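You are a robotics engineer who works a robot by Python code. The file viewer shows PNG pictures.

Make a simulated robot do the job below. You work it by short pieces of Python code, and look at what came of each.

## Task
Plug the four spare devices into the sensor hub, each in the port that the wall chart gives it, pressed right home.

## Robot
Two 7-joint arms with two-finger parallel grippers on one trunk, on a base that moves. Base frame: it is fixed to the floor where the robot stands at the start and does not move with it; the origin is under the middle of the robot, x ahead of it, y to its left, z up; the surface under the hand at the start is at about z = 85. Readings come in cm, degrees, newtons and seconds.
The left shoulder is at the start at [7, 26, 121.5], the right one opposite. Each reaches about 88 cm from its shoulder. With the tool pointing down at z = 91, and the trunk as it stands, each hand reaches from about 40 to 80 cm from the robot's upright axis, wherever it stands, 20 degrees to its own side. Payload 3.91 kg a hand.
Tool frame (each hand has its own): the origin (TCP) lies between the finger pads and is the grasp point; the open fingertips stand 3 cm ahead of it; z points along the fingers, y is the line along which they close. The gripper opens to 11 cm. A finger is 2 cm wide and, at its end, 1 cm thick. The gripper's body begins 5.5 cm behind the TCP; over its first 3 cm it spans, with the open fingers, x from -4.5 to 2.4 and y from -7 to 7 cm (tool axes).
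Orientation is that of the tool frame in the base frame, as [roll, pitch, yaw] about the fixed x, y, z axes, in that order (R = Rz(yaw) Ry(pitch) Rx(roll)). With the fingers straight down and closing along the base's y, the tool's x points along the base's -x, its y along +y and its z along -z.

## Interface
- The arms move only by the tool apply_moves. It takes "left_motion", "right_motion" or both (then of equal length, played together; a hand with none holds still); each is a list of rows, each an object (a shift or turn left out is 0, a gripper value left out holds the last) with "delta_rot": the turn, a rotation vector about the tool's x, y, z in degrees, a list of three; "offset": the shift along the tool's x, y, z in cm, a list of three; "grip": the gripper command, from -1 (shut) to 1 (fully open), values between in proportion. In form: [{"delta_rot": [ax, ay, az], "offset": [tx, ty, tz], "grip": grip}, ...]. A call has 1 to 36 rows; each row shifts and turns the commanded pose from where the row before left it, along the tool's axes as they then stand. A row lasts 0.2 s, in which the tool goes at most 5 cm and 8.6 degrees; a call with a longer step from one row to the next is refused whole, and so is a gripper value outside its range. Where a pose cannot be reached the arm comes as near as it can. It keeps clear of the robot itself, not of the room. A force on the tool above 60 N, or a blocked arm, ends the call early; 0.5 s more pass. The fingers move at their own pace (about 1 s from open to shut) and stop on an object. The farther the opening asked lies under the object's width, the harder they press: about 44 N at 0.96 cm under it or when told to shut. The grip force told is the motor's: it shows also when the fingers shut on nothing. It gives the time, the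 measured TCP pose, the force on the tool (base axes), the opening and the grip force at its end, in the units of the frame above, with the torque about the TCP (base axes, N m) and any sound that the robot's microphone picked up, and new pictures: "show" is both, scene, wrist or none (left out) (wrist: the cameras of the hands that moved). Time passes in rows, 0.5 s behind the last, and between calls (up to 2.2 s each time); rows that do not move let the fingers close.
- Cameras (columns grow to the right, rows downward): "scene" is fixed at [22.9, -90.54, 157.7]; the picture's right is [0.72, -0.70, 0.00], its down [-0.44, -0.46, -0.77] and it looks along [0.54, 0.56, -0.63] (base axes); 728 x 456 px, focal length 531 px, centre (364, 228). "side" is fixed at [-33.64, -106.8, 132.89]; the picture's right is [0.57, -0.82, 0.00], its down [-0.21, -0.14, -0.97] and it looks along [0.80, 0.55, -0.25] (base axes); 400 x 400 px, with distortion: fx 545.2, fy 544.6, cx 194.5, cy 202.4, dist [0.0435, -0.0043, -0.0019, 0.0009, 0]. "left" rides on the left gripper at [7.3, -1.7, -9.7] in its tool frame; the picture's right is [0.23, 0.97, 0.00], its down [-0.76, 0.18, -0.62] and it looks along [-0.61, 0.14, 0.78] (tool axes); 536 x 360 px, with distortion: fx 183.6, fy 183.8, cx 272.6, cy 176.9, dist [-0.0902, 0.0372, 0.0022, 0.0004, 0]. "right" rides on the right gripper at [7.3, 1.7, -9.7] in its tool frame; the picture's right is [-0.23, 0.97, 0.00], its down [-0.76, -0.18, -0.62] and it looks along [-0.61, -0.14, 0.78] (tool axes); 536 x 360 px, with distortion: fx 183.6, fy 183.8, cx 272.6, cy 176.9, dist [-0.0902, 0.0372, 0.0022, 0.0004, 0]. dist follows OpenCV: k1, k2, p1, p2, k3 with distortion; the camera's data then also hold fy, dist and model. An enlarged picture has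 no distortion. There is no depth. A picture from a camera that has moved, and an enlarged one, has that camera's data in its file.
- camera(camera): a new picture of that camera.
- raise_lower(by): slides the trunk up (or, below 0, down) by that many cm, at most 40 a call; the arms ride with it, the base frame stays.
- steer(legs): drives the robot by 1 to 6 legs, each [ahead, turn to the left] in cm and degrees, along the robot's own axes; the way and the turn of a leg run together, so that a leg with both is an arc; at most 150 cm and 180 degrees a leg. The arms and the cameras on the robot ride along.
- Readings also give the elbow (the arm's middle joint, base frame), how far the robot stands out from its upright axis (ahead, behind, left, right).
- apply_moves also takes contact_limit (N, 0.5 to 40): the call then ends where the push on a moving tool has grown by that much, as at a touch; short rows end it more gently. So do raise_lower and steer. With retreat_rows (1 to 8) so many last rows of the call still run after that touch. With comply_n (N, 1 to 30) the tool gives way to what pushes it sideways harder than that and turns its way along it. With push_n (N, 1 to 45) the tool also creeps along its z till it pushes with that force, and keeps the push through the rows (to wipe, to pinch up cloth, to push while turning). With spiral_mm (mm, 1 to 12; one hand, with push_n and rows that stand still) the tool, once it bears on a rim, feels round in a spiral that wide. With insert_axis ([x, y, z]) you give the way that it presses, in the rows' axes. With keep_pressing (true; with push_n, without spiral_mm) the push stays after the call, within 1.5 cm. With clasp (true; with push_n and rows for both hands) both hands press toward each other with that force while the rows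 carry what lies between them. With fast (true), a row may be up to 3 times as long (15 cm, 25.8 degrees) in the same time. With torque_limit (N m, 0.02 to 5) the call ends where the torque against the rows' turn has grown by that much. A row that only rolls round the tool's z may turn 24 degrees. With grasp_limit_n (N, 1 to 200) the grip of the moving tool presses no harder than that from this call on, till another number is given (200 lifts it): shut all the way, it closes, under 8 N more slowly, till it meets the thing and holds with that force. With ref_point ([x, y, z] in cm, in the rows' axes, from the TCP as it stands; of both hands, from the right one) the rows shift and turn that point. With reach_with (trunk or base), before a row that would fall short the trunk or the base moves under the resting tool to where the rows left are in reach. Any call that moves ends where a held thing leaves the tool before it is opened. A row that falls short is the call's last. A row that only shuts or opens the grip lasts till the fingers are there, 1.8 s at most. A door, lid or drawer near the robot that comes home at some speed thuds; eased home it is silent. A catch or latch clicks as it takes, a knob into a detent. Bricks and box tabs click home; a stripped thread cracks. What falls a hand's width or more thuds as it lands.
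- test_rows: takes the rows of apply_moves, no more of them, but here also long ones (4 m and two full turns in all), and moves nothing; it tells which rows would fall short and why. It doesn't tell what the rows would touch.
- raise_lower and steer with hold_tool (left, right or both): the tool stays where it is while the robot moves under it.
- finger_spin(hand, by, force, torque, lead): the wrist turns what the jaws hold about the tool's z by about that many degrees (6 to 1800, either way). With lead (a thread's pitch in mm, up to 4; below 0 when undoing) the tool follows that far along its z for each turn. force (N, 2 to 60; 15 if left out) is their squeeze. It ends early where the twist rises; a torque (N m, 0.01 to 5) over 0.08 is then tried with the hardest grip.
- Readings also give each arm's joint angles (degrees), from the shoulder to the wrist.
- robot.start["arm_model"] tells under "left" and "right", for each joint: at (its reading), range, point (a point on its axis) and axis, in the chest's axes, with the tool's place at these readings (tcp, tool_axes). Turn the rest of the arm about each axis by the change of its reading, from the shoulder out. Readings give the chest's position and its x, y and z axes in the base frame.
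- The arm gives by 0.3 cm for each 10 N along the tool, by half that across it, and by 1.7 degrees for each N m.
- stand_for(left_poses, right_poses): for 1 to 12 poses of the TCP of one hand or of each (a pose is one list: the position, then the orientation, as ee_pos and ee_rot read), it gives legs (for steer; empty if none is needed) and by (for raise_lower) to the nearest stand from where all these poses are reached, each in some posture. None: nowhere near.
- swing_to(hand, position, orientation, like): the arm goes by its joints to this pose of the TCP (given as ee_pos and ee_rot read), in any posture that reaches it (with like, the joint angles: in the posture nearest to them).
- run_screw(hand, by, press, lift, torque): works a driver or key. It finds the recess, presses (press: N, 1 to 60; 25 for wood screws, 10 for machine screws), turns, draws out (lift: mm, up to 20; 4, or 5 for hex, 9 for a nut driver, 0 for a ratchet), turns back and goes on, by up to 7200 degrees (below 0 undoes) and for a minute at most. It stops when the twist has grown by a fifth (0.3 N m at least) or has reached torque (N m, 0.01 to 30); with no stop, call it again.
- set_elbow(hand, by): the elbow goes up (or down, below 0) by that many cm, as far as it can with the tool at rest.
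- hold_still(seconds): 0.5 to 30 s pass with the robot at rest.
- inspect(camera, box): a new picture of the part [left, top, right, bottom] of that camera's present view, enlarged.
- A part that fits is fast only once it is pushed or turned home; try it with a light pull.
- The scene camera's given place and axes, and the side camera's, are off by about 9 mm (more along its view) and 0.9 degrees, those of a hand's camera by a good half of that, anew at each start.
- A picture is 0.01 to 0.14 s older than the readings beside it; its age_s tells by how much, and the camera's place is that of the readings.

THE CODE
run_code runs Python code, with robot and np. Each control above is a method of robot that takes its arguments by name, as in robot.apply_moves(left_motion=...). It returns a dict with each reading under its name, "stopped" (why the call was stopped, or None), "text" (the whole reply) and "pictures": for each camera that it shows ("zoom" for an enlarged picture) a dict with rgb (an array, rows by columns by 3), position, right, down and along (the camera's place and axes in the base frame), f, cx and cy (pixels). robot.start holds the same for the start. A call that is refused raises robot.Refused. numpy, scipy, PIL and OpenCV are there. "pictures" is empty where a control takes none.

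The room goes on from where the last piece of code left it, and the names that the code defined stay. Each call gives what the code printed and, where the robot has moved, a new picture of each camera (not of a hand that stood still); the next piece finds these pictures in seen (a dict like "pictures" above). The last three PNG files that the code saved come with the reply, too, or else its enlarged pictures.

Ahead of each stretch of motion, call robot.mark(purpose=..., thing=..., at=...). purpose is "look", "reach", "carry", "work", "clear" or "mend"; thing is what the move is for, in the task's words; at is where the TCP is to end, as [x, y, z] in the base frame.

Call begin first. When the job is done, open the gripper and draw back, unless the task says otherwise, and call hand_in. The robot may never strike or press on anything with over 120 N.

Request:
begin()

```text
The code runs in /workdir/runs/start0.
time: 0.0
left_ee_pos: [31.31, -4.83, 117.88]
left_ee_rot: [180.0, 0.0, 180.0]
left_force: [-1.1, -0.7, 0.3]
left_torque: [-0.04, 0.0, 0.0]
left_width: 11.04
left_finger_force: 0.0
left_joint angles: [138.7, -4.1, -92.8, 113.9, -59.8, 40.6, -141.9]
left_elbow: [32.0, 20.21, 149.64]
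right_ee_pos: [43.29, -41.7, 111.51]
right_ee_rot: [-180.0, -0.1, 180.0]
right_force: [0.3, 0.5, -0.3]
right_torque: [0.01, 0.0, 0.01]
right_width: 11.0
right_finger_force: 0.1
right_joint angles: [-27.1, 134.0, 27.6, 117.6, -63.9, 29.9, 145.8]
right_elbow: [21.72, -52.08, 144.77]
trunk travel left (down, up): [-72.5, 21.5]
robot x, y, heading: [0.2, -0.41, 0.1]
stands out: [48.6, 28.4, 32.3, 60.6]
chest position: [0.02, -0.08, 121.42]
chest axes: [[1.0, 0.0, -0.0001], [0.0, 1.0, 0.0002], [0.0001, -0.0002, 1.0]]
at 0 s; pictures: scene, right, left, side
```

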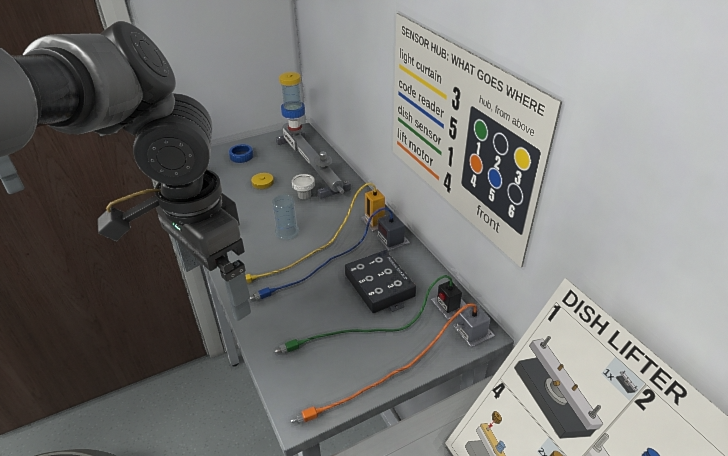

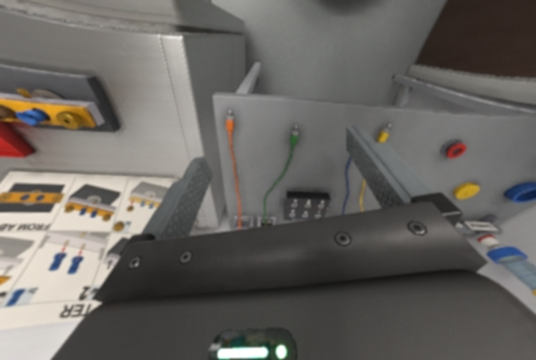

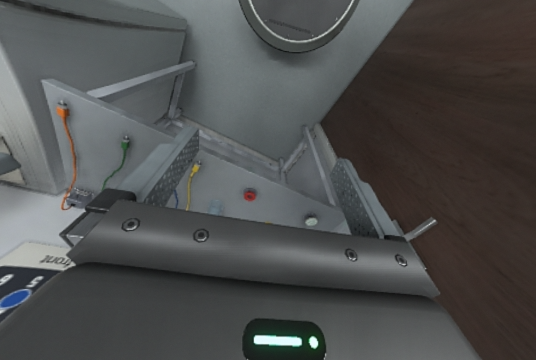

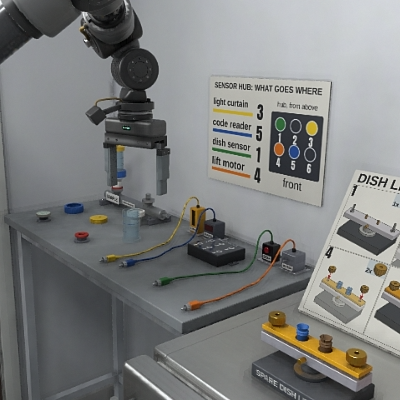

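```python
from PIL import Image
import json
print(robot.start.keys())
print(robot.start['arm_model'])
for k,v in robot.start['pictures'].items():
    print(k,{a:b for a,b in v.items() if a!='rgb'})
def save(p,name):
    Image.fromarray(p['rgb']).save(name)
Z={}
for n,box in [('chart',[380,0,580,270]),('hub',[335,235,435,320]),('dev',[340,170,510,350])]:
    r=robot.inspect(camera='scene',box=box)
    Z[n]=r['pictures']['zoom']
    print(r['text'], Z[n]['rgb'].shape)
    save(Z[n],n+'.png')
```

```text
dict_keys(['stopped', 'text', 'time', 'left_ee_pos', 'left_ee_rot', 'left_force', 'left_torque', 'left_width', 'left_finger_force', 'left_joint angles', 'left_elbow', 'right_ee_pos', 'right_ee_rot', 'right_force', 'right_torque', 'right_width', 'right_finger_force', 'right_joint angles', 'right_elbow', 'trunk travel left (down, up)', 'robot x, y, heading', 'stands out', 'chest position', 'chest axes', 'pictures', 'arm_model'])
{'left': {'at': [138.7, -4.1, -92.79, 113.86, -59.83, 40.6, -141.87], 'range': [[-66.0, 170.0], [-23.0, 147.0], [-147.0, 147.0], [2.0, 144.0], [-84.0, 84.0], [-115.0, 115.0], [-172.0, 172.0]], 'point': [[6.98, 18.81, 0.0], [6.98, 26.04, 0.0], [14.46, 25.23, 8.51], [31.86, 20.25, 28.1], [27.31, -1.67, 21.27], [31.28, -4.79, 15.38], [31.28, -4.79, 9.88]], 'axis': [[0.0, -1.0, 0.0002], [-0.7514, 0.0001, 0.6598], [-0.6582, 0.0713, -0.7495], [0.7528, 0.0484, -0.6565], [-0.5976, 0.4682, -0.6509], [0.6168, 0.7871, -0.0002], [0.0, 0.0003, 1.0]], 'slides': [False, False, False, False, False, False, False], 'tcp': [31.28, -4.79, -3.62], 'tool_axes': [[-1.0, -0.0008, 0.0], [-0.0008, 1.0, -0.0003], [0.0, -0.0003, -1.0]]}, 'right': {'at': [-27.08, 133.99, 27.61, 117.62, -63.93, 29.88, 145.75], 'range': [[-66.0, 170.0], [-23.0, 147.0], [-147.0, 147.0], [2.0, 144.0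], [-84.0, 84.0], [-115.0, 115.0], [-172.0, 172.0]], 'point': [[6.98, -18.75, 0.01], [6.98, -25.99, 0.01], [10.57, -34.15, 7.04], [21.86, -52.21, 23.09], [40.03, -39.37, 15.79], [43.22, -41.55, 9.07], [43.22, -41.55, 3.57]], 'axis': [[0.0, -1.0, 0.0002], [-0.8904, 0.0001, 0.4551], [0.3161, -0.7194, 0.6186], [-0.1225, 0.6156, 0.7785], [0.7162, -0.4882, 0.4987], [0.5633, 0.8263, -0.0002], [0.0005, -0.0005, -1.0]], 'slides': [False, False, False, False, False, False, False], 'tcp': [43.23, -41.56, -9.93], 'tool_axes': [[-1.0, 0.0007, -0.0005], [0.0007, 1.0, -0.0005], [0.0005, -0.0005, -1.0]]}}
scene {'position': array([ 22.9 , -90.54, 157.7 ]), 'right': array([ 0.7183, -0.6957,  0.    ]), 'down': array([-0.4416, -0.456 , -0.7727]), 'along': array([ 0.5376,  0.5551, -0.6347]), 'f': 531.0, 'cx': 364.0, 'cy': 228.0, 'age_s': 0.113}
right {'position': array([ 35.93, -39.88, 121.36]), 'right': array([ 0.2279,  0.9737, -0.0012]), 'down': array([ 0.7624, -0.1777,  0.6224]), 'along': array([ 0.6058, -0.1428, -0.7827]), 'f': 183.6, 'cx': 272.6, 'cy': 176.9, 'fy': 183.8, 'dist': array([-0.0902,  0.0372,  0.0022,  0.0004,  0.    ]), 'model': 'radial', 'age_s': 0.137}
left {'position': array([ 24.02,  -6.48, 127.53]), 'right': array([-2.267e-01,  9.740e-01, -8.000e-04]), 'down': array([0.7616, 0.1778, 0.6232]), 'along': array([ 0.6071,  0.1407, -0.7821]), 'f': 183.6, 'cx': 272.6, 'cy': 176.9, 'fy': 183.8, 'dist': array([-0.0902,  0.0372,  0.0022,  0.0004,  0.    ]), 'model': 'radial', 'age_s': 0.113}
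side {'position': array([ -33.64, -106.8 ,  132.89]), 'right': array([ 0.567 , -0.8237,  0.    ]), 'down': array([-0.21  , -0.1445, -0.967 ]), 'along': array([ 0.7965,  0.5482, -0.2549]), 'f': 545.2, 'cx': 194.5, 'cy': 202.4, 'fy': 544.6, 'dist': array([ 0.0435, -0.0043, -0.0019,  0.0009,  0.    ]), 'model': 'radial', 'age_s': 0.104}
1.69 times; it has an f, cx and cy of its own (456, 728, 3)
5.36 times; it has an f, cx and cy of its own (456, 728, 3)
2.53 times; it has an f, cx and cy of its own (456, 728, 3)
at 0 s; pictures: chart.png, hub.png, dev.png
```

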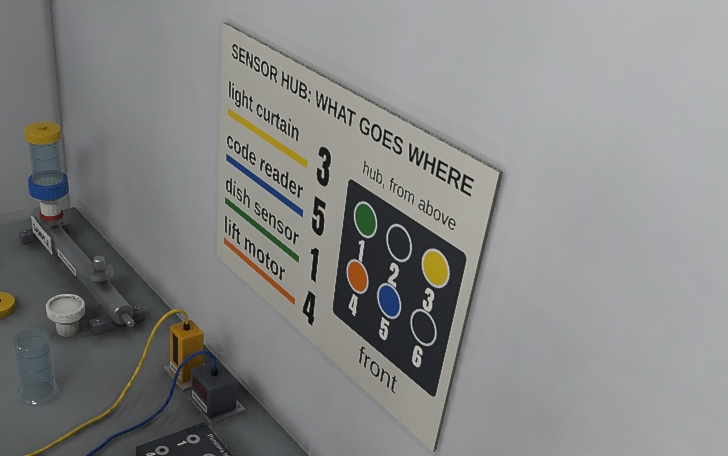

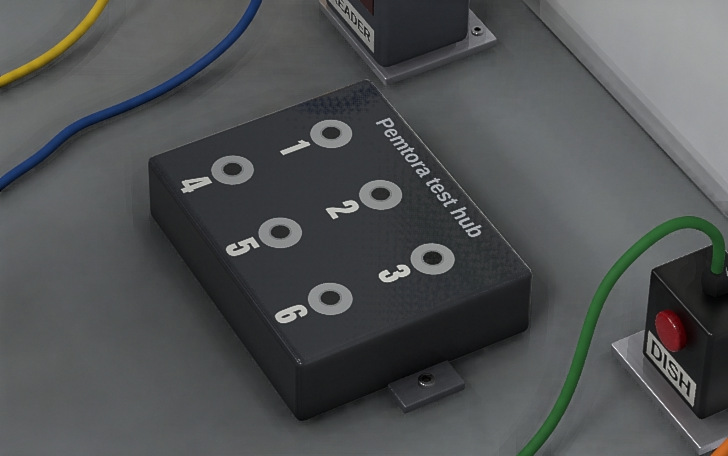

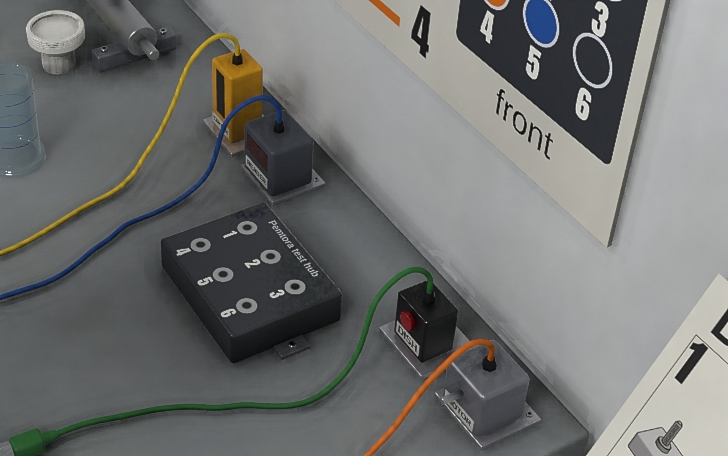

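```python
for n,box in [('pg',[255,320,325,370]),('po',[270,390,340,440]),('pyb',[220,260,290,310])]:
    r=robot.inspect(camera='scene',box=box)
    Z[n]=r['pictures']['zoom']
    print(r['text'], Z[n]['rgb'].shape)
    save(Z[n],n+'.png')
```

```text
9.12 times; it has an f, cx and cy of its own (456, 728, 3)
9.12 times; it has an f, cx and cy of its own (456, 728, 3)
9.12 times; it has an f, cx and cy of its own (456, 728, 3)
at 0 s; pictures: pg.png, po.png, pyb.png
```

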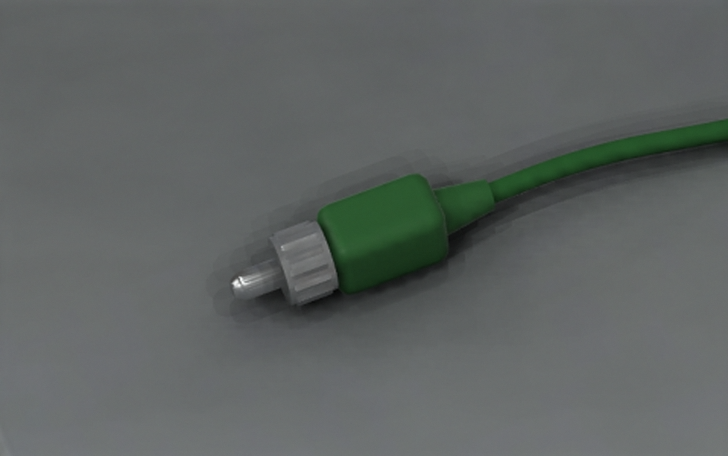

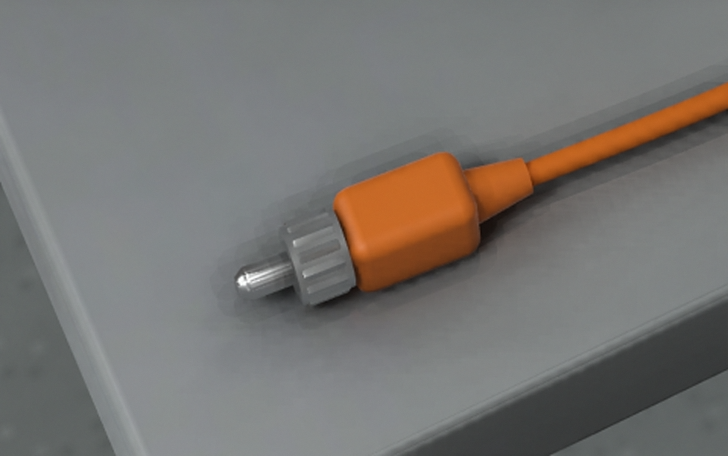

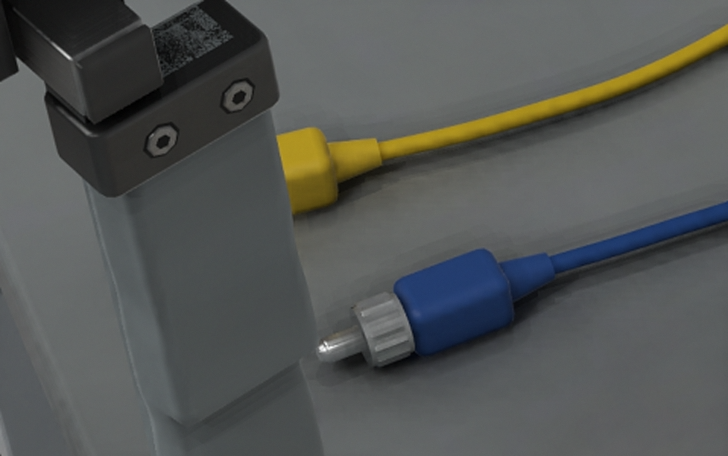

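```python
for n,box in [('s1',[145,262,225,322]),('s2',[90,235,160,285]),('s3',[180,220,255,280])]:
    r=robot.inspect(camera='side',box=box)
    Z[n]=r['pictures']['zoom']
    print(r['text'], Z[n]['rgb'].shape)
    save(Z[n],n+'.png')
```

```text
5.00 times; it has an f, cx and cy of its own (400, 400, 3)
5.72 times; it has an f, cx and cy of its own (400, 400, 3)
5.33 times; it has an f, cx and cy of its own (400, 400, 3)
at 0 s; pictures: s1.png, s2.png, s3.png
```

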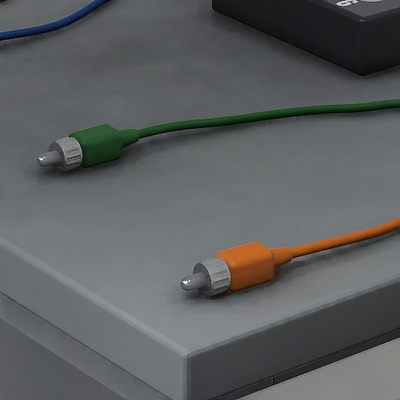

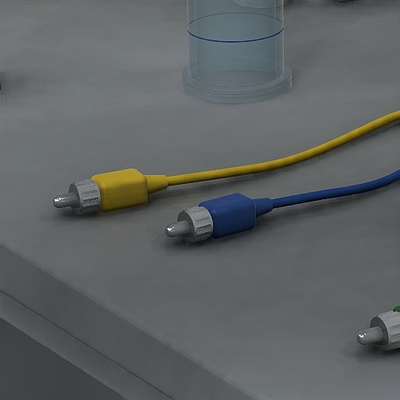

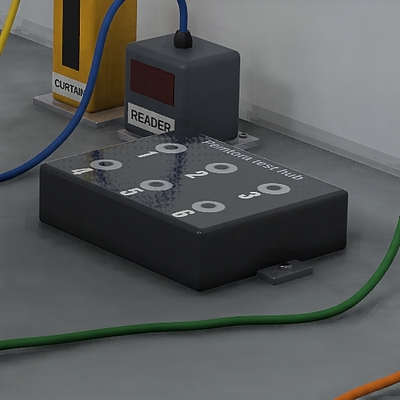

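```python
for n in ['hub','pg','s1']:
    print(n,{a:b for a,b in Z[n].items() if a!='rgb'})
for n,cam,box in [('r1','right',[205,85,325,165]),('r2','right',[225,170,345,250]),('r3','right',[340,100,480,200])]:
    r=robot.inspect(camera=cam,box=box)
    Z[n]=r['pictures']['zoom']
    print(r['text'], Z[n]['rgb'].shape,{a:b for a,b in Z[n].items() if a!='rgb'})
    save(Z[n],n+'.png')
```

```text
hub {'position': array([ 22.9 , -90.54, 157.7 ]), 'right': array([ 0.7183, -0.6957,  0.    ]), 'down': array([-0.4416, -0.456 , -0.7727]), 'along': array([ 0.5376,  0.5551, -0.6347]), 'f': 2848.8, 'cx': 251.3, 'cy': -37.6, 'age_s': 0.113}
pg {'position': array([ 22.9 , -90.54, 157.7 ]), 'right': array([ 0.7183, -0.6957,  0.    ]), 'down': array([-0.4416, -0.456 , -0.7727]), 'along': array([ 0.5376,  0.5551, -0.6347]), 'f': 4842.9, 'cx': 1038.9, 'cy': -839.0, 'age_s': 0.113}
s1 {'position': array([ -33.64, -106.8 ,  132.89]), 'right': array([ 0.567 , -0.8237,  0.    ]), 'down': array([-0.21  , -0.1445, -0.967 ]), 'along': array([ 0.7965,  0.5482, -0.2549]), 'f': 2727.0, 'cx': 247.6, 'cy': -248.6, 'age_s': 0.104}
4.29 times; it has an f, cx and cy of its own (357, 536, 3) {'position': array([ 35.93, -39.88, 121.36]), 'right': array([ 0.2279,  0.9737, -0.0012]), 'down': array([ 0.7624, -0.1777,  0.6224]), 'along': array([ 0.6058, -0.1428, -0.7827]), 'f': 788.1, 'cx': 302.4, 'cy': 408.3, 'age_s': 0.137}
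4.37 times; it has an f, cx and cy of its own (357, 536, 3) {'position': array([ 35.93, -39.88, 121.36]), 'right': array([ 0.2279,  0.9737, -0.0012]), 'down': array([ 0.7624, -0.1777,  0.6224]), 'along': array([ 0.6058, -0.1428, -0.7827]), 'f': 802.3, 'cx': 211.7, 'cy': 31.0, 'age_s': 0.137}
3.39 times; it has an f, cx and cy of its own (357, 536, 3) {'position': array([ 35.93, -39.88, 121.36]), 'right': array([ 0.2279,  0.9737, -0.0012]), 'down': array([ 0.7624, -0.1777,  0.6224]), 'along': array([ 0.6058, -0.1428, -0.7827]), 'f': 622.9, 'cx': -219.2, 'cy': 276.5, 'age_s': 0.137}
at 0 s; pictures: r1.png, r2.png, r3.png
```

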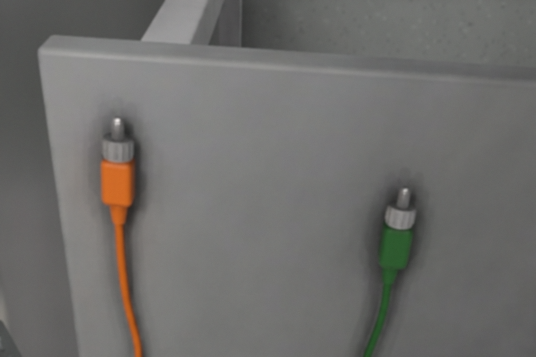

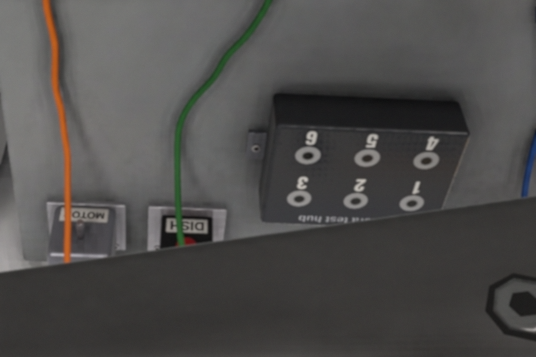

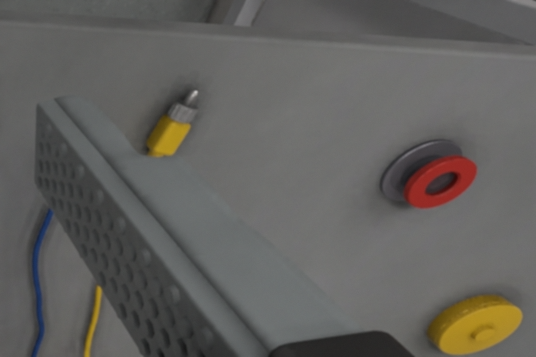

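```python
import cv2
from scipy.spatial.transform import Rotation as Rot
from scipy.optimize import least_squares
np.set_printoptions(precision=2,suppress=True,linewidth=150)
def ray(p,u,v):
    if 'dist' in p and p.get('dist') is not None:
        K=np.array([[p['f'],0,p['cx']],[0,p.get('fy',p['f']),p['cy']],[0,0,1]])
        x,y=cv2.undistortPoints(np.array([[[u,v]]],float),K,np.array(p['dist']))[0,0]
    else:
        x=(u-p['cx'])/p['f']; y=(v-p['cy'])/p['f']
    d=x*p['right']+y*p['down']+p['along']
    return np.array(p['position']),d/np.linalg.norm(d)
def tri(obs):
    A=np.zeros((3,3));b=np.zeros(3);rs=[]
    for p,u,v in obs:
        o,d=ray(p,u,v);M=np.eye(3)-np.outer(d,d);A+=M;b+=M@o;rs.append((o,M))
    X=np.linalg.solve(A,b)
    return X,[round(float(np.linalg.norm(M@(X-o))),2) for o,M in rs]
def onz(p,u,v,z):
    o,d=ray(p,u,v);return o+d*(z-o[2])/d[2]
ports={1:[('hub',331,133),('s3',170,148),('r2',412,203)],
2:[('hub',380,194),('s3',220,168),('r2',356,201)],
3:[('hub',432,258),('s3',273,189),('r2',299,198)],
4:[('hub',232,169),('s3',106,164),('r2',426,160),],
5:[('hub',280,232),('s3',156,185),('r2',367,158)],
6:[('hub',330,298),('s3',209,206),('r2',308,155)]}
for k,o in ports.items():
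    print(k,tri([(Z[n],u,v) for n,u,v in o]),tri([(Z[n],u,v) for n,u,v in o[:2]])[0])
tips={'g':[('pg',234,288),('s1',39,160),('r1',405,189)],'o':[('po',238,283),('s1',184,285),('r1',118,119)],'b':[('pyb',320,352),('s2',167,231)],'y':[('s2',55,202),('r3',196,91)]}
ends={'g':[('pg',492,193),('s1',138,134),('r1',389,284)],'o':[('po',531,175),('s1',291,253),('r1',119,224)],'b':[('pyb',552,265),('s2',272,204)],'y':[('pyb',381,151),('s2',167,181)]}
for k in tips:
    print(k,tri([(Z[n],u,v) for n,u,v in tips[k]]),tri([(Z[n],u,v) for n,u,v in ends[k]]))
for n,cam,box in [('l1','left',[35,70,155,170]),('l2','left',[150,140,270,220]),('rf','right',[130,110,430,260])]:
    r=robot.inspect(camera=cam,box=box)
    Z[n]=r['pictures']['zoom']
    save(Z[n],n+'.png')
```

```text
1 (array([ 77.61, -36.88,  87.99]), [1.32, 1.11, 0.5]) [ 76.9  -37.39  88.2 ]
2 (array([ 76.63, -40.31,  87.95]), [1.31, 1.12, 0.51]) [ 75.91 -40.8   88.18]
3 (array([ 75.64, -43.77,  87.91]), [1.28, 1.11, 0.48]) [ 74.93 -44.22  88.15]
4 (array([ 73.74, -35.77,  88.02]), [1.31, 1.09, 0.5]) [ 72.99 -36.35  88.3 ]
5 (array([ 72.79, -39.2 ,  87.97]), [1.31, 1.1, 0.52]) [ 72.02 -39.76  88.25]
6 (array([ 71.82, -42.64,  87.92]), [1.3, 1.08, 0.49]) [ 71.   -43.22  88.29]
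g (array([ 51.19, -38.83,  85.57]), [1.4, 1.21, 0.57]) (array([ 56.05, -40.42,  85.52]), [1.4, 1.13, 0.61])
o (array([ 45.13, -50.84,  85.46]), [1.28, 1.18, 0.49]) (array([ 49.88, -52.67,  85.49]), [1.32, 1.17, 0.51])
b (array([ 54.05, -26.76,  86.27]), [1.24, 1.24]) (array([ 58.89, -28.11,  86.25]), [1.18, 1.18])
y (array([ 54.74, -19.2 ,  86.28]), [0.6, 0.6]) (array([ 58.28, -22.9 ,  86.29]), [1.23, 1.23])
at 0 s; pictures: l1.png, l2.png, rf.png
```

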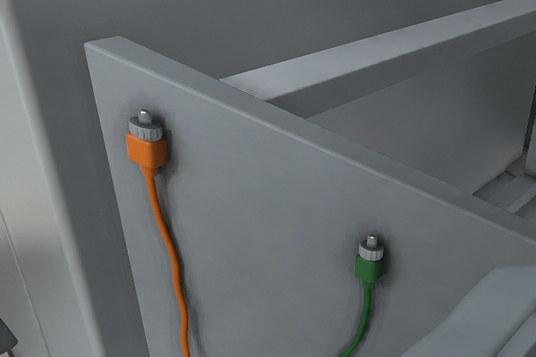

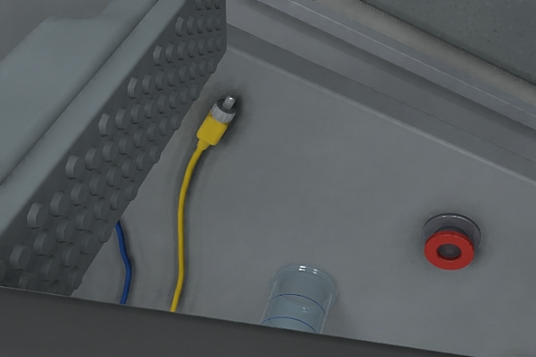

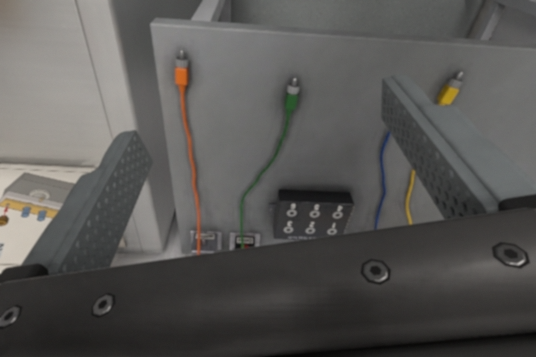

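```python
def proj(p,X):
    d=np.array(X,float)-p['position']
    x,y=d@p['right']/(d@p['along']),d@p['down']/(d@p['along'])
    if p.get('dist') is not None:
        k1,k2,p1,p2,k3=p['dist'];r2=x*x+y*y;s=1+k1*r2+k2*r2*r2+k3*r2**3
        x,y=x*s+2*p1*x*y+p2*(r2+2*x*x),y*s+p1*(r2+2*y*y)+2*p2*x*y
    return np.array([p['f']*x+p['cx'],p.get('fy',p['f'])*y+p['cy']])
def pose(r,h='right'):
    return np.array(r[h+'_ee_pos'],float),Rot.from_euler('xyz',r[h+'_ee_rot'],degrees=True).as_matrix()
def zoom(n,cam,box,up=1):
    r=robot.inspect(camera=cam,box=[int(b) for b in box])
    p=r['pictures']['zoom'];p['cam']=cam;p['state']=state
    if up!=1:
        p['rgb']=cv2.resize(p['rgb'],None,fx=up,fy=up,interpolation=cv2.INTER_CUBIC)
        p['f']*=up;p['cx']=(p['cx']+.5)*up-.5;p['cy']=(p['cy']+.5)*up-.5
    Z[n]=p;save(p,n+'.png');return p
state=robot.start
for n in Z:
    Z[n]['state']=state
    Z[n]['cam']={'s':'side','r':'right','l':'left'}.get(n[0],'scene')
zoom('sf','side',[100,140,180,220],2)
zoom('cf','scene',[190,245,290,325],1)
zoom('rf1','right',[165,140,235,200],1.5)
P,R=pose(state)
for sx in(1,-1):
  for y in(-6.5,-5.5,5.5,6.5):
    X=P+R@np.array([sx,y,3]);print(sx,y,proj(Z['sf'],X),proj(Z['cf'],X),proj(Z['rf1'],X))
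```

```text
1 -6.5 [656.9  577.89] [349.14 374.26] [347.88 155.09]
1 -5.5 [613.33 570.22] [323.19 349.27] [444.71 134.52]
1 5.5 [163.87 491.13] [64.18 99.89] [1646.29 -120.77]
1 6.5 [125.55 484.38] [42.8 79.3] [1769.67 -146.98]
-1 -6.5 [723.01 556.01] [426.54 326.35] [444.34 316.6 ]
-1 -5.5 [679.76 548.58] [400.37 302.16] [534.75 299.  ]
-1 5.5 [233.26 471.89] [138.72  60.41] [1646.05   82.66]
-1 6.5 [195.15 465.35] [117.09  40.43] [1759.06   60.66]
at 0 s; pictures: sf.png, cf.png, rf1.png
```

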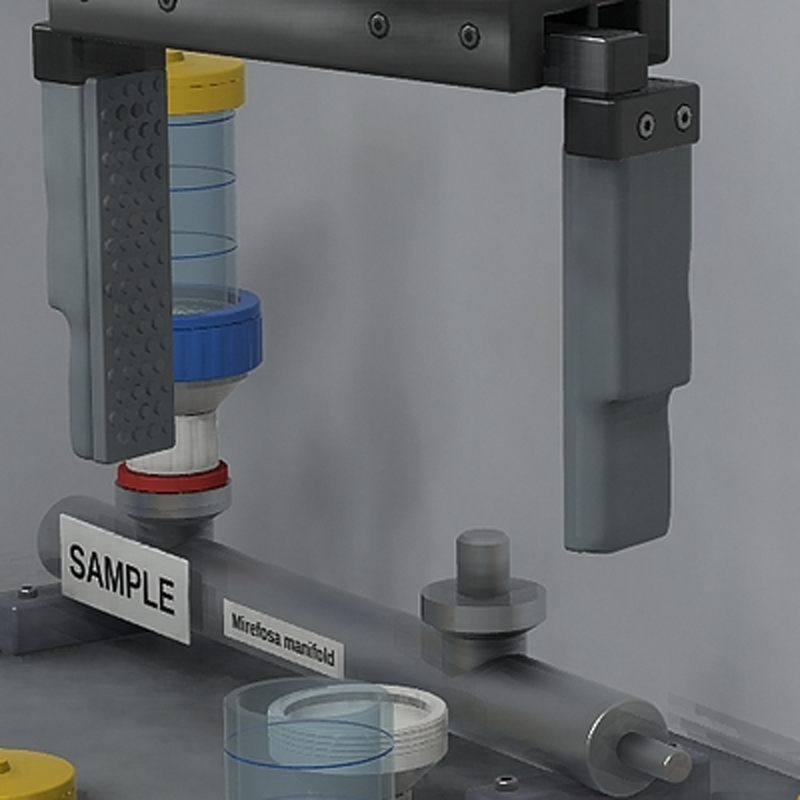

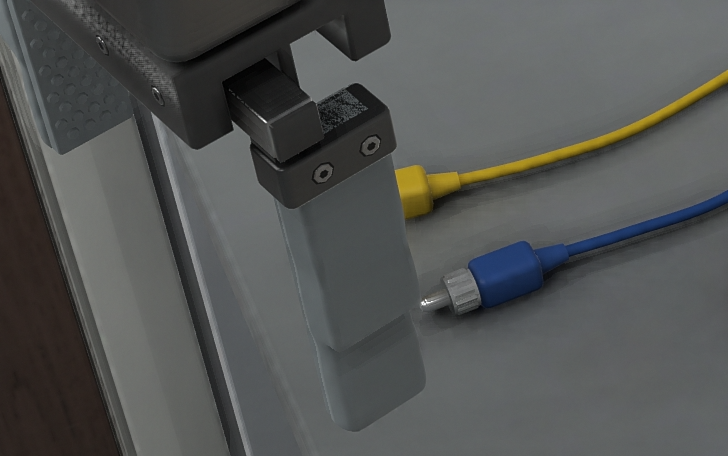

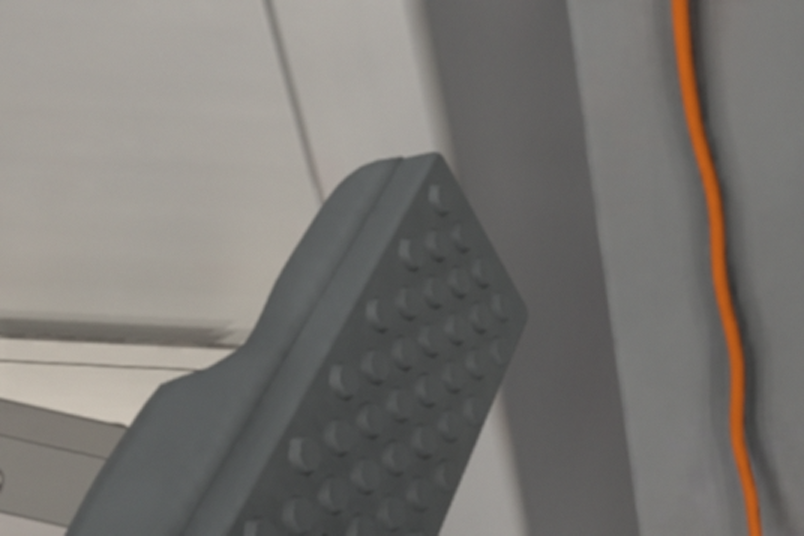

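```python
zoom('rf2','right',[325,115,395,175],1.5)
zoom('lf1','left',[150,115,220,185],1.5)
zoom('lf2','left',[310,145,380,205],1.5)
```

```text
at 0 s; pictures: rf2.png, lf1.png, lf2.png
```

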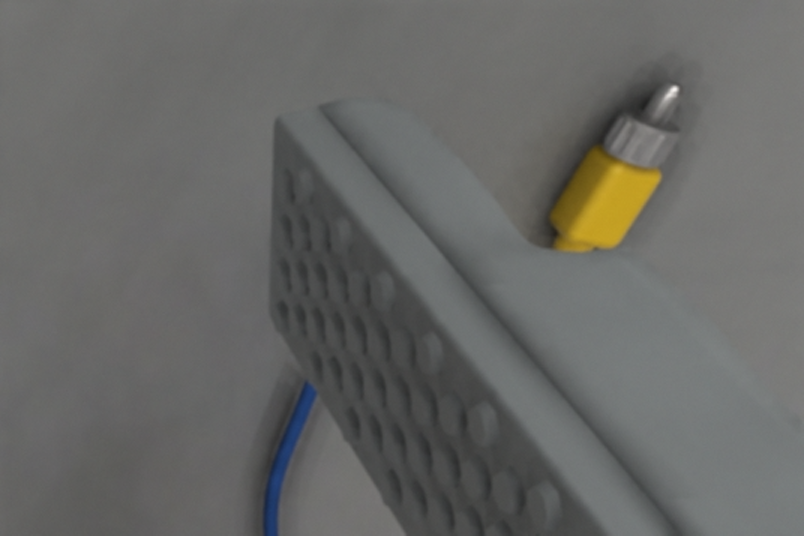

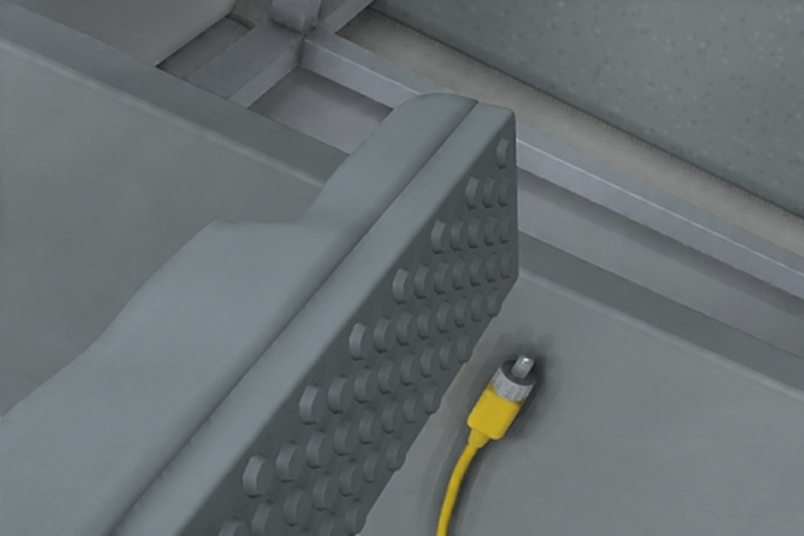

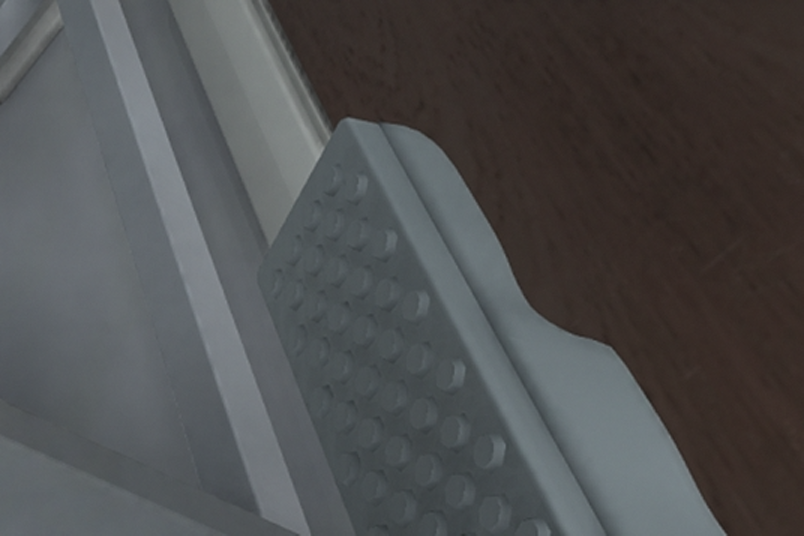

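```python
zoom('r4','right',[275,182,340,227],1.5)
zoom('r5','right',[205,88,270,143],1.5)
zoom('r6','right',[265,115,325,160],1.5)
```

```text
at 0 s; pictures: r4.png, r5.png, r6.png
```

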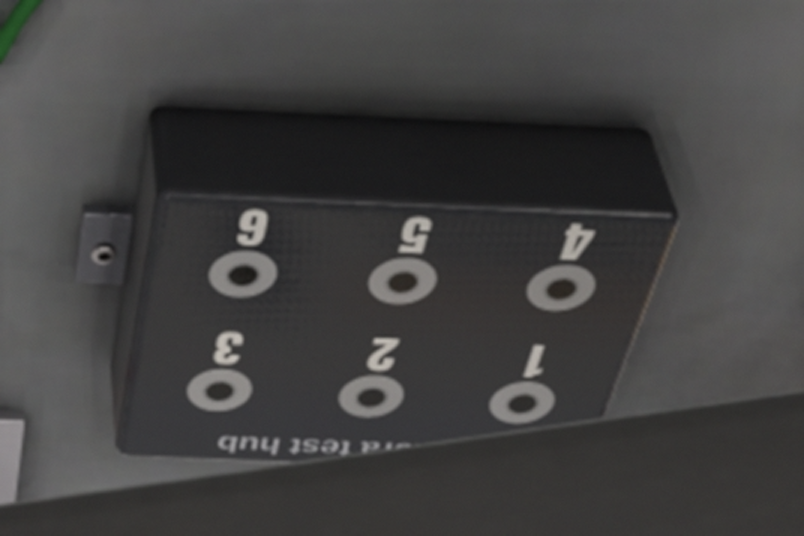

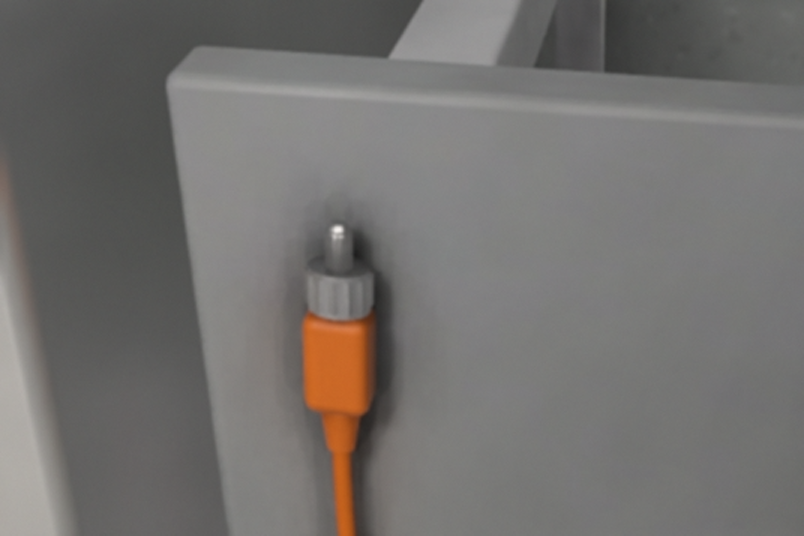

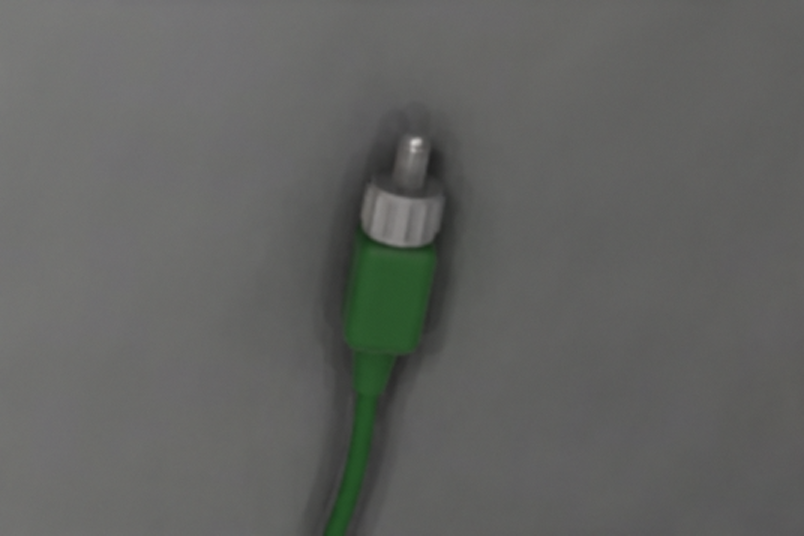

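```python
zoom('c7','scene',[220,135,330,205],1)
zoom('s7','side',[30,185,120,255],2)
zoom('r7','right',[370,115,490,205],1.5)
```

```text
at 0 s; pictures: c7.png, s7.png, r7.png
```

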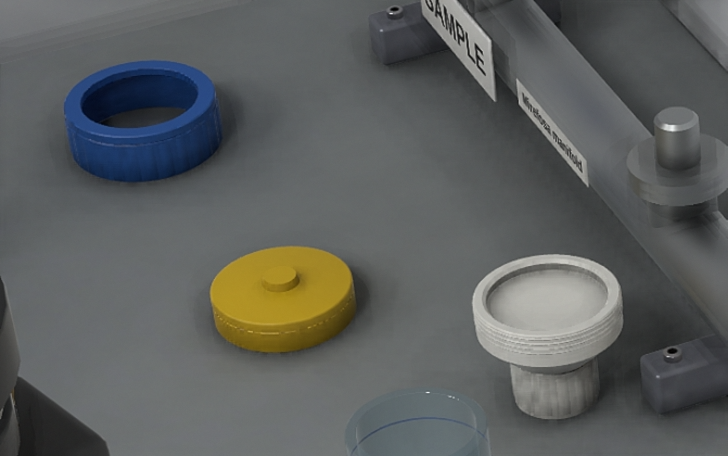

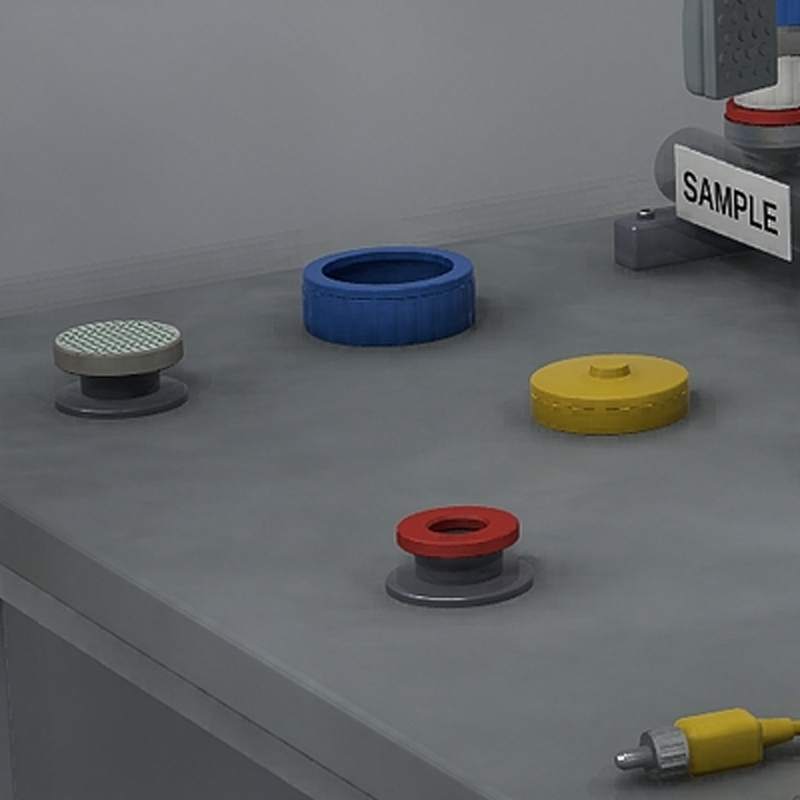

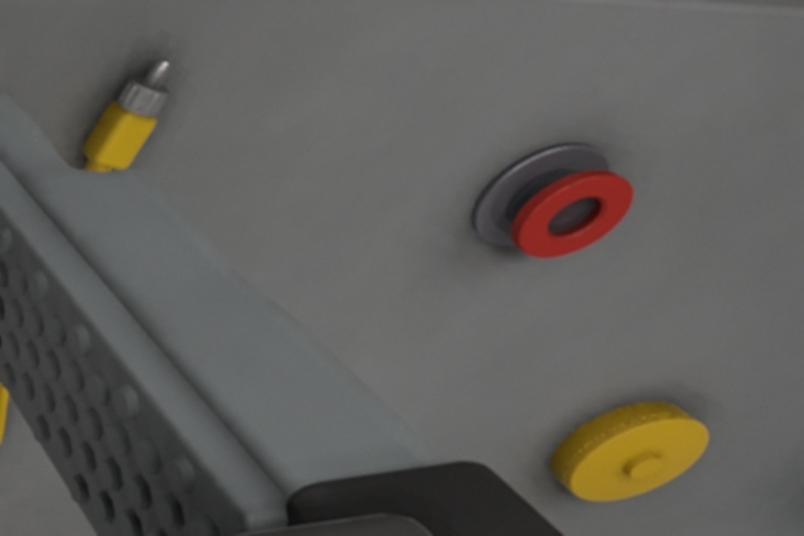

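```python
OBS={}  # static points
def add(name,*o):
    OBS.setdefault(name,[]).extend(o)
add('p1',('hub',331,133),('s3',170,148),('r4',522,403))
add('p2',('hub',380,194),('s3',220,168),('r4',371,397))
add('p3',('hub',432,258),('s3',273,189),('r4',219,390))
add('p4',('hub',232,169),('s3',106,164),('r4',561,288))
add('p5',('hub',280,232),('s3',156,185),('r4',403,281))
add('p6',('hub',330,298),('s3',209,206),('r4',243,274))
add('gt',('pg',243,287),('s1',43,159),('r6',415,149),('l1',372,242))
add('ot',('po',250,281),('s1',188,284),('r5',339,237),('l1',145,116))
add('bt',('pyb',329,350),('s2',171,230))
add('yt',('s2',59,201),('s7',622,761),('rf2',668,96),('lf1',526,362))
add('ge',('pg',489,193),('s1',136,135),('r6',368,392),('l1',368,285))
add('oe',('po',527,176),('s1',289,254),('r5',342,449),('l1',151,178))
add('be',('pyb',549,265),('s2',270,205))
add('ye',('pyb',378,152),('s2',165,181),('lf1',474,445))
add('nub',('c7',280,276),('s7',609,369),('r7',646,467))
add('red',('s7',458,523),('r7',575,216),('l2',449,251))
add('blue',('c7',140,99),('s7',388,267))
add('sc1',('c7',394,10),('s7',645,211))
add('peg',('c7',677,118),('sf',484,537))
add('sc2',('c7',672,351),('sf',505,779))
add('hsc',('hub',425,379),('s3',285,265),('r4',103,255))
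add('corner',('r5',168,84),('l1',85,44),('s1',188,356))
# tool-fixed: (hand, sx, sy, pic,u,v): pad tip corners
TOBS=[('right',1,-1,'rf1',440,150),('right',-1,-1,'rf1',529,316),('right',1,1,'rf2',275,117),('right',-1,1,'rf2',269,321),
('right',1,1,'sf',104,465),('right',-1,1,'sf',175,447),('right',1,-1,'sf',564,549),('right',1,1,'cf',60,156),
('left',1,-1,'lf1',515,109),('left',-1,-1,'lf1',519,276),('left',1,1,'lf2',344,117),('left',-1,1,'lf2',257,278)]
CAMS=['scene','side','right','left']
CORR={c:np.zeros(6) for c in CAMS}
def corr(p,C=None):
    C=CORR if C is None else C
    c=C[p['cam']]
    B=np.array([p['right'],p['down'],p['along']]).T
    U,_,Vt=np.linalg.svd(B);B=U@Vt
    B2=B@Rot.from_rotvec(np.radians(c[3:])).as_matrix()
    q=dict(p);q['position']=p['position']+B@c[:3];q['right'],q['down'],q['along']=B2.T
    return q
EXTRA=[]
def BA(verbose=True):
    global CORR,PT,G
    names=list(OBS)
    X0=np.array([tri([(corr(Z[n]),u,v) for n,u,v in OBS[k]])[0] for k in names])
    x0=np.r_[np.concatenate([CORR[c] for c in CAMS]),[1,0,3],X0.ravel()]
    def res(x,lab=None):
        C={c:x[6*i:6*i+6] for i,c in enumerate(CAMS)};g=x[24:27];X=dict(zip(names,x[27:].reshape(-1,3)))
        cache={};r=[]
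        def cp(n):
            if n not in cache: cache[n]=corr(Z[n],C)
            return cache[n]
        def one(n,Xp,u,v,tag,s0=0.03):
            p=cp(n);d=(Xp-p['position'])@p['along']
            e=(proj(p,Xp)-[u,v])*d/p['f']
            s=np.hypot(s0,1.5*d/p['f'])
            r.extend(e/s)
            if lab is not None: lab.append((tag,n,e))
        for k in names:
            for n,u,v in OBS[k]: one(n,X[k],u,v,k)
        for h,sx,sy,n,u,v in TOBS:
            st=Z[n]['state'];P,R=pose(st,h)
            one(n,P+R@np.array([sx*g[0],sy*(st[h+'_width']/2+g[1]),g[2]]),u,v,'pad',0.03 if Z[n]['cam']==h else 0.07)
        for c in CAMS:
            s=(0.6,0.6) if c in('scene','side') else (0.33,0.33)
            r.extend(C[c][:3]/np.array([s[0],s[0],s[0]*1.5]));r.extend(C[c][3:]/s[1])
        r.extend((g-[1,0.02,3])/[0.05,0.05,0.07])
        zs=np.array([X['p%d'%i][2] for i in range(1,7)]);r.extend((zs-zs.mean())/0.01)
        zs=np.array([X[k+e][2] for k in'gyob' for e in 'te']);r.extend((zs-zs.mean())/0.03)
        L=np.array([np.linalg.norm(X[k+'t']-X[k+'e']) for k in 'gyob']);r.extend((L-L.mean())/0.03)
        for f in EXTRA: r.extend(f(X))
        return np.array(r)
    s=least_squares(res,x0,loss='soft_l1',f_scale=2)
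    x=s.x;CORR={c:x[6*i:6*i+6] for i,c in enumerate(CAMS)};G=x[24:27];PT=dict(zip(names,x[27:].reshape(-1,3)))
    lab=[];r=res(x,lab)
    cov=np.linalg.inv(s.jac.T@s.jac);sd=np.sqrt(np.diag(cov))[27:].reshape(-1,3)
    print('rms',np.sqrt((r**2).mean()),G)
    for c in CAMS: print(c,CORR[c])
    if verbose:
        for k,d in zip(names,sd): print(k,PT[k],d)
    for t,n,e in lab:
        if np.linalg.norm(e)>0.12: print('  big',t,n,e)
BA()
for k in 'gyob':
    d=PT[k+'e']-PT[k+'t'];print(k,np.linalg.norm(d),np.degrees(np.arctan2(d[1],d[0])))
print(np.linalg.norm(PT['p1']-PT['p3'])/2,np.linalg.norm(PT['p1']-PT['p4']))
```

```text
rms 0.44399841395917133 [0.98 0.09 2.99]
scene [ 0.33 -0.54  1.11  0.35 -0.38  0.73]
side [ 0.31  0.13  0.31 -0.09  0.4  -0.64]
right [-0.21 -0.22  0.37 -0.17  0.14 -0.1 ]
left [ 0.19 -0.12 -0.15  0.19 -0.02 -0.12]
p1 [ 78.3  -36.83  87.85] [0.2  0.1  0.17]
p2 [ 77.26 -40.29  87.85] [0.19 0.1  0.17]
p3 [ 76.22 -43.75  87.85] [0.19 0.11 0.17]
p4 [ 74.47 -35.68  87.85] [0.18 0.09 0.17]
p5 [ 73.43 -39.13  87.85] [0.17 0.09 0.17]
p6 [ 72.4  -42.6   87.85] [0.17 0.1  0.17]
gt [ 51.89 -38.86  85.6 ] [0.11 0.06 0.14]
ot [ 45.8  -50.84  85.6 ] [0.1  0.09 0.13]
bt [ 55.85 -25.74  85.59] [0.13 0.09 0.14]
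yt [ 55.55 -19.73  85.59] [0.12 0.07 0.13]
ge [ 56.45 -40.4   85.59] [0.12 0.07 0.14]
oe [ 50.29 -52.53  85.59] [0.11 0.09 0.14]
be [ 60.49 -27.01  85.59] [0.14 0.09 0.14]
ye [ 59.93 -21.72  85.6 ] [0.13 0.08 0.14]
nub [80.69  5.11 86.23] [0.3  0.27 0.23]
red [64.6  -4.24 86.82] [0.19 0.14 0.17]
blue [83.75 18.73 86.87] [0.36 0.37 0.25]
sc1 [95.26 17.25 86.81] [0.42 0.4  0.27]
peg [91.71 -5.28 92.67] [0.33 0.26 0.22]
sc2 [87.19 -9.67 86.86] [0.3  0.23 0.22]
hsc [ 73.64 -45.93  85.43] [0.19 0.11 0.18]
corner [ 42.38 -53.33  84.73] [0.1  0.1  0.14]
  big gt l1 [ 0.06 -0.17]
  big ge l1 [-0.04  0.25]
  big oe l1 [-0.06 -0.11]
g 4.807271618738843 -18.744692399964833
y 4.809994670388435 -24.525387396986964
o 4.801541674023386 -20.71377732486087
b 4.804386103033956 -15.304662152890257
3.612632843674859 4.003457953976204
at 0 s; pictures: none, as the robot has not moved
```

```python
def overlay(n,segs,name=None,up=1):
    p=corr(Z[n]);im=cv2.resize(p['rgb'],None,fx=up,fy=up,interpolation=cv2.INTER_CUBIC).copy()
    for s in segs:
        pts=np.array([(proj(p,X)+.5)*up-.5 for X in s])
        cv2.polylines(im,[np.round(pts*16).astype(np.int32)],False,(255,0,255),1,cv2.LINE_AA,4)
    Image.fromarray(im).save((name or n)+'_ov.png')
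DIM=dict(pr=0.3,c0=0.85,c1=1.65,b1=3.9,e=4.85,w=0.8,h=0.8,cr=0.8)
def plugsegs(t,u,yv,D=DIM):
    # t: centre of the tip's ball, u: axis toward the cable
    zv=np.cross(u,yv);S=[]
    ang=np.linspace(0,2*np.pi,33)
    for s,r in[(0,D['pr']),(D['c0'],D['pr']),(D['c0'],D['cr']),(D['c1'],D['cr']),(D['e'],0.3)]:
        S.append([t+u*s+r*(np.cos(a)*yv+np.sin(a)*zv) for a in ang])
    cs=[(1,1),(1,-1),(-1,-1),(-1,1),(1,1)]
    for s in(D['c1'],D['b1']): S.append([t+u*s+a*D['w']*yv+b*D['h']*zv for a,b in cs])
    for a,b in cs[:4]: S.append([t+u*s+a*D['w']*yv+b*D['h']*zv for s in(D['c1'],D['b1'])])
    S.append([t-u*D['pr'],t+u*D['e']])
    return S
def pl(k):
    u=PT[k+'e']-PT[k+'t'];u[2]=0;u/=np.linalg.norm(u);return PT[k+'t'],u,np.cross([0,0,1],u)
overlay('po',plugsegs(*pl('o')),up=1.5);overlay('r5',plugsegs(*pl('o')),up=1.5);overlay('s1',plugsegs(*pl('o'))+plugsegs(*pl('g')),up=2.5)
```

```text
at 0 s; pictures: po_ov.png, r5_ov.png, s1_ov.png
```

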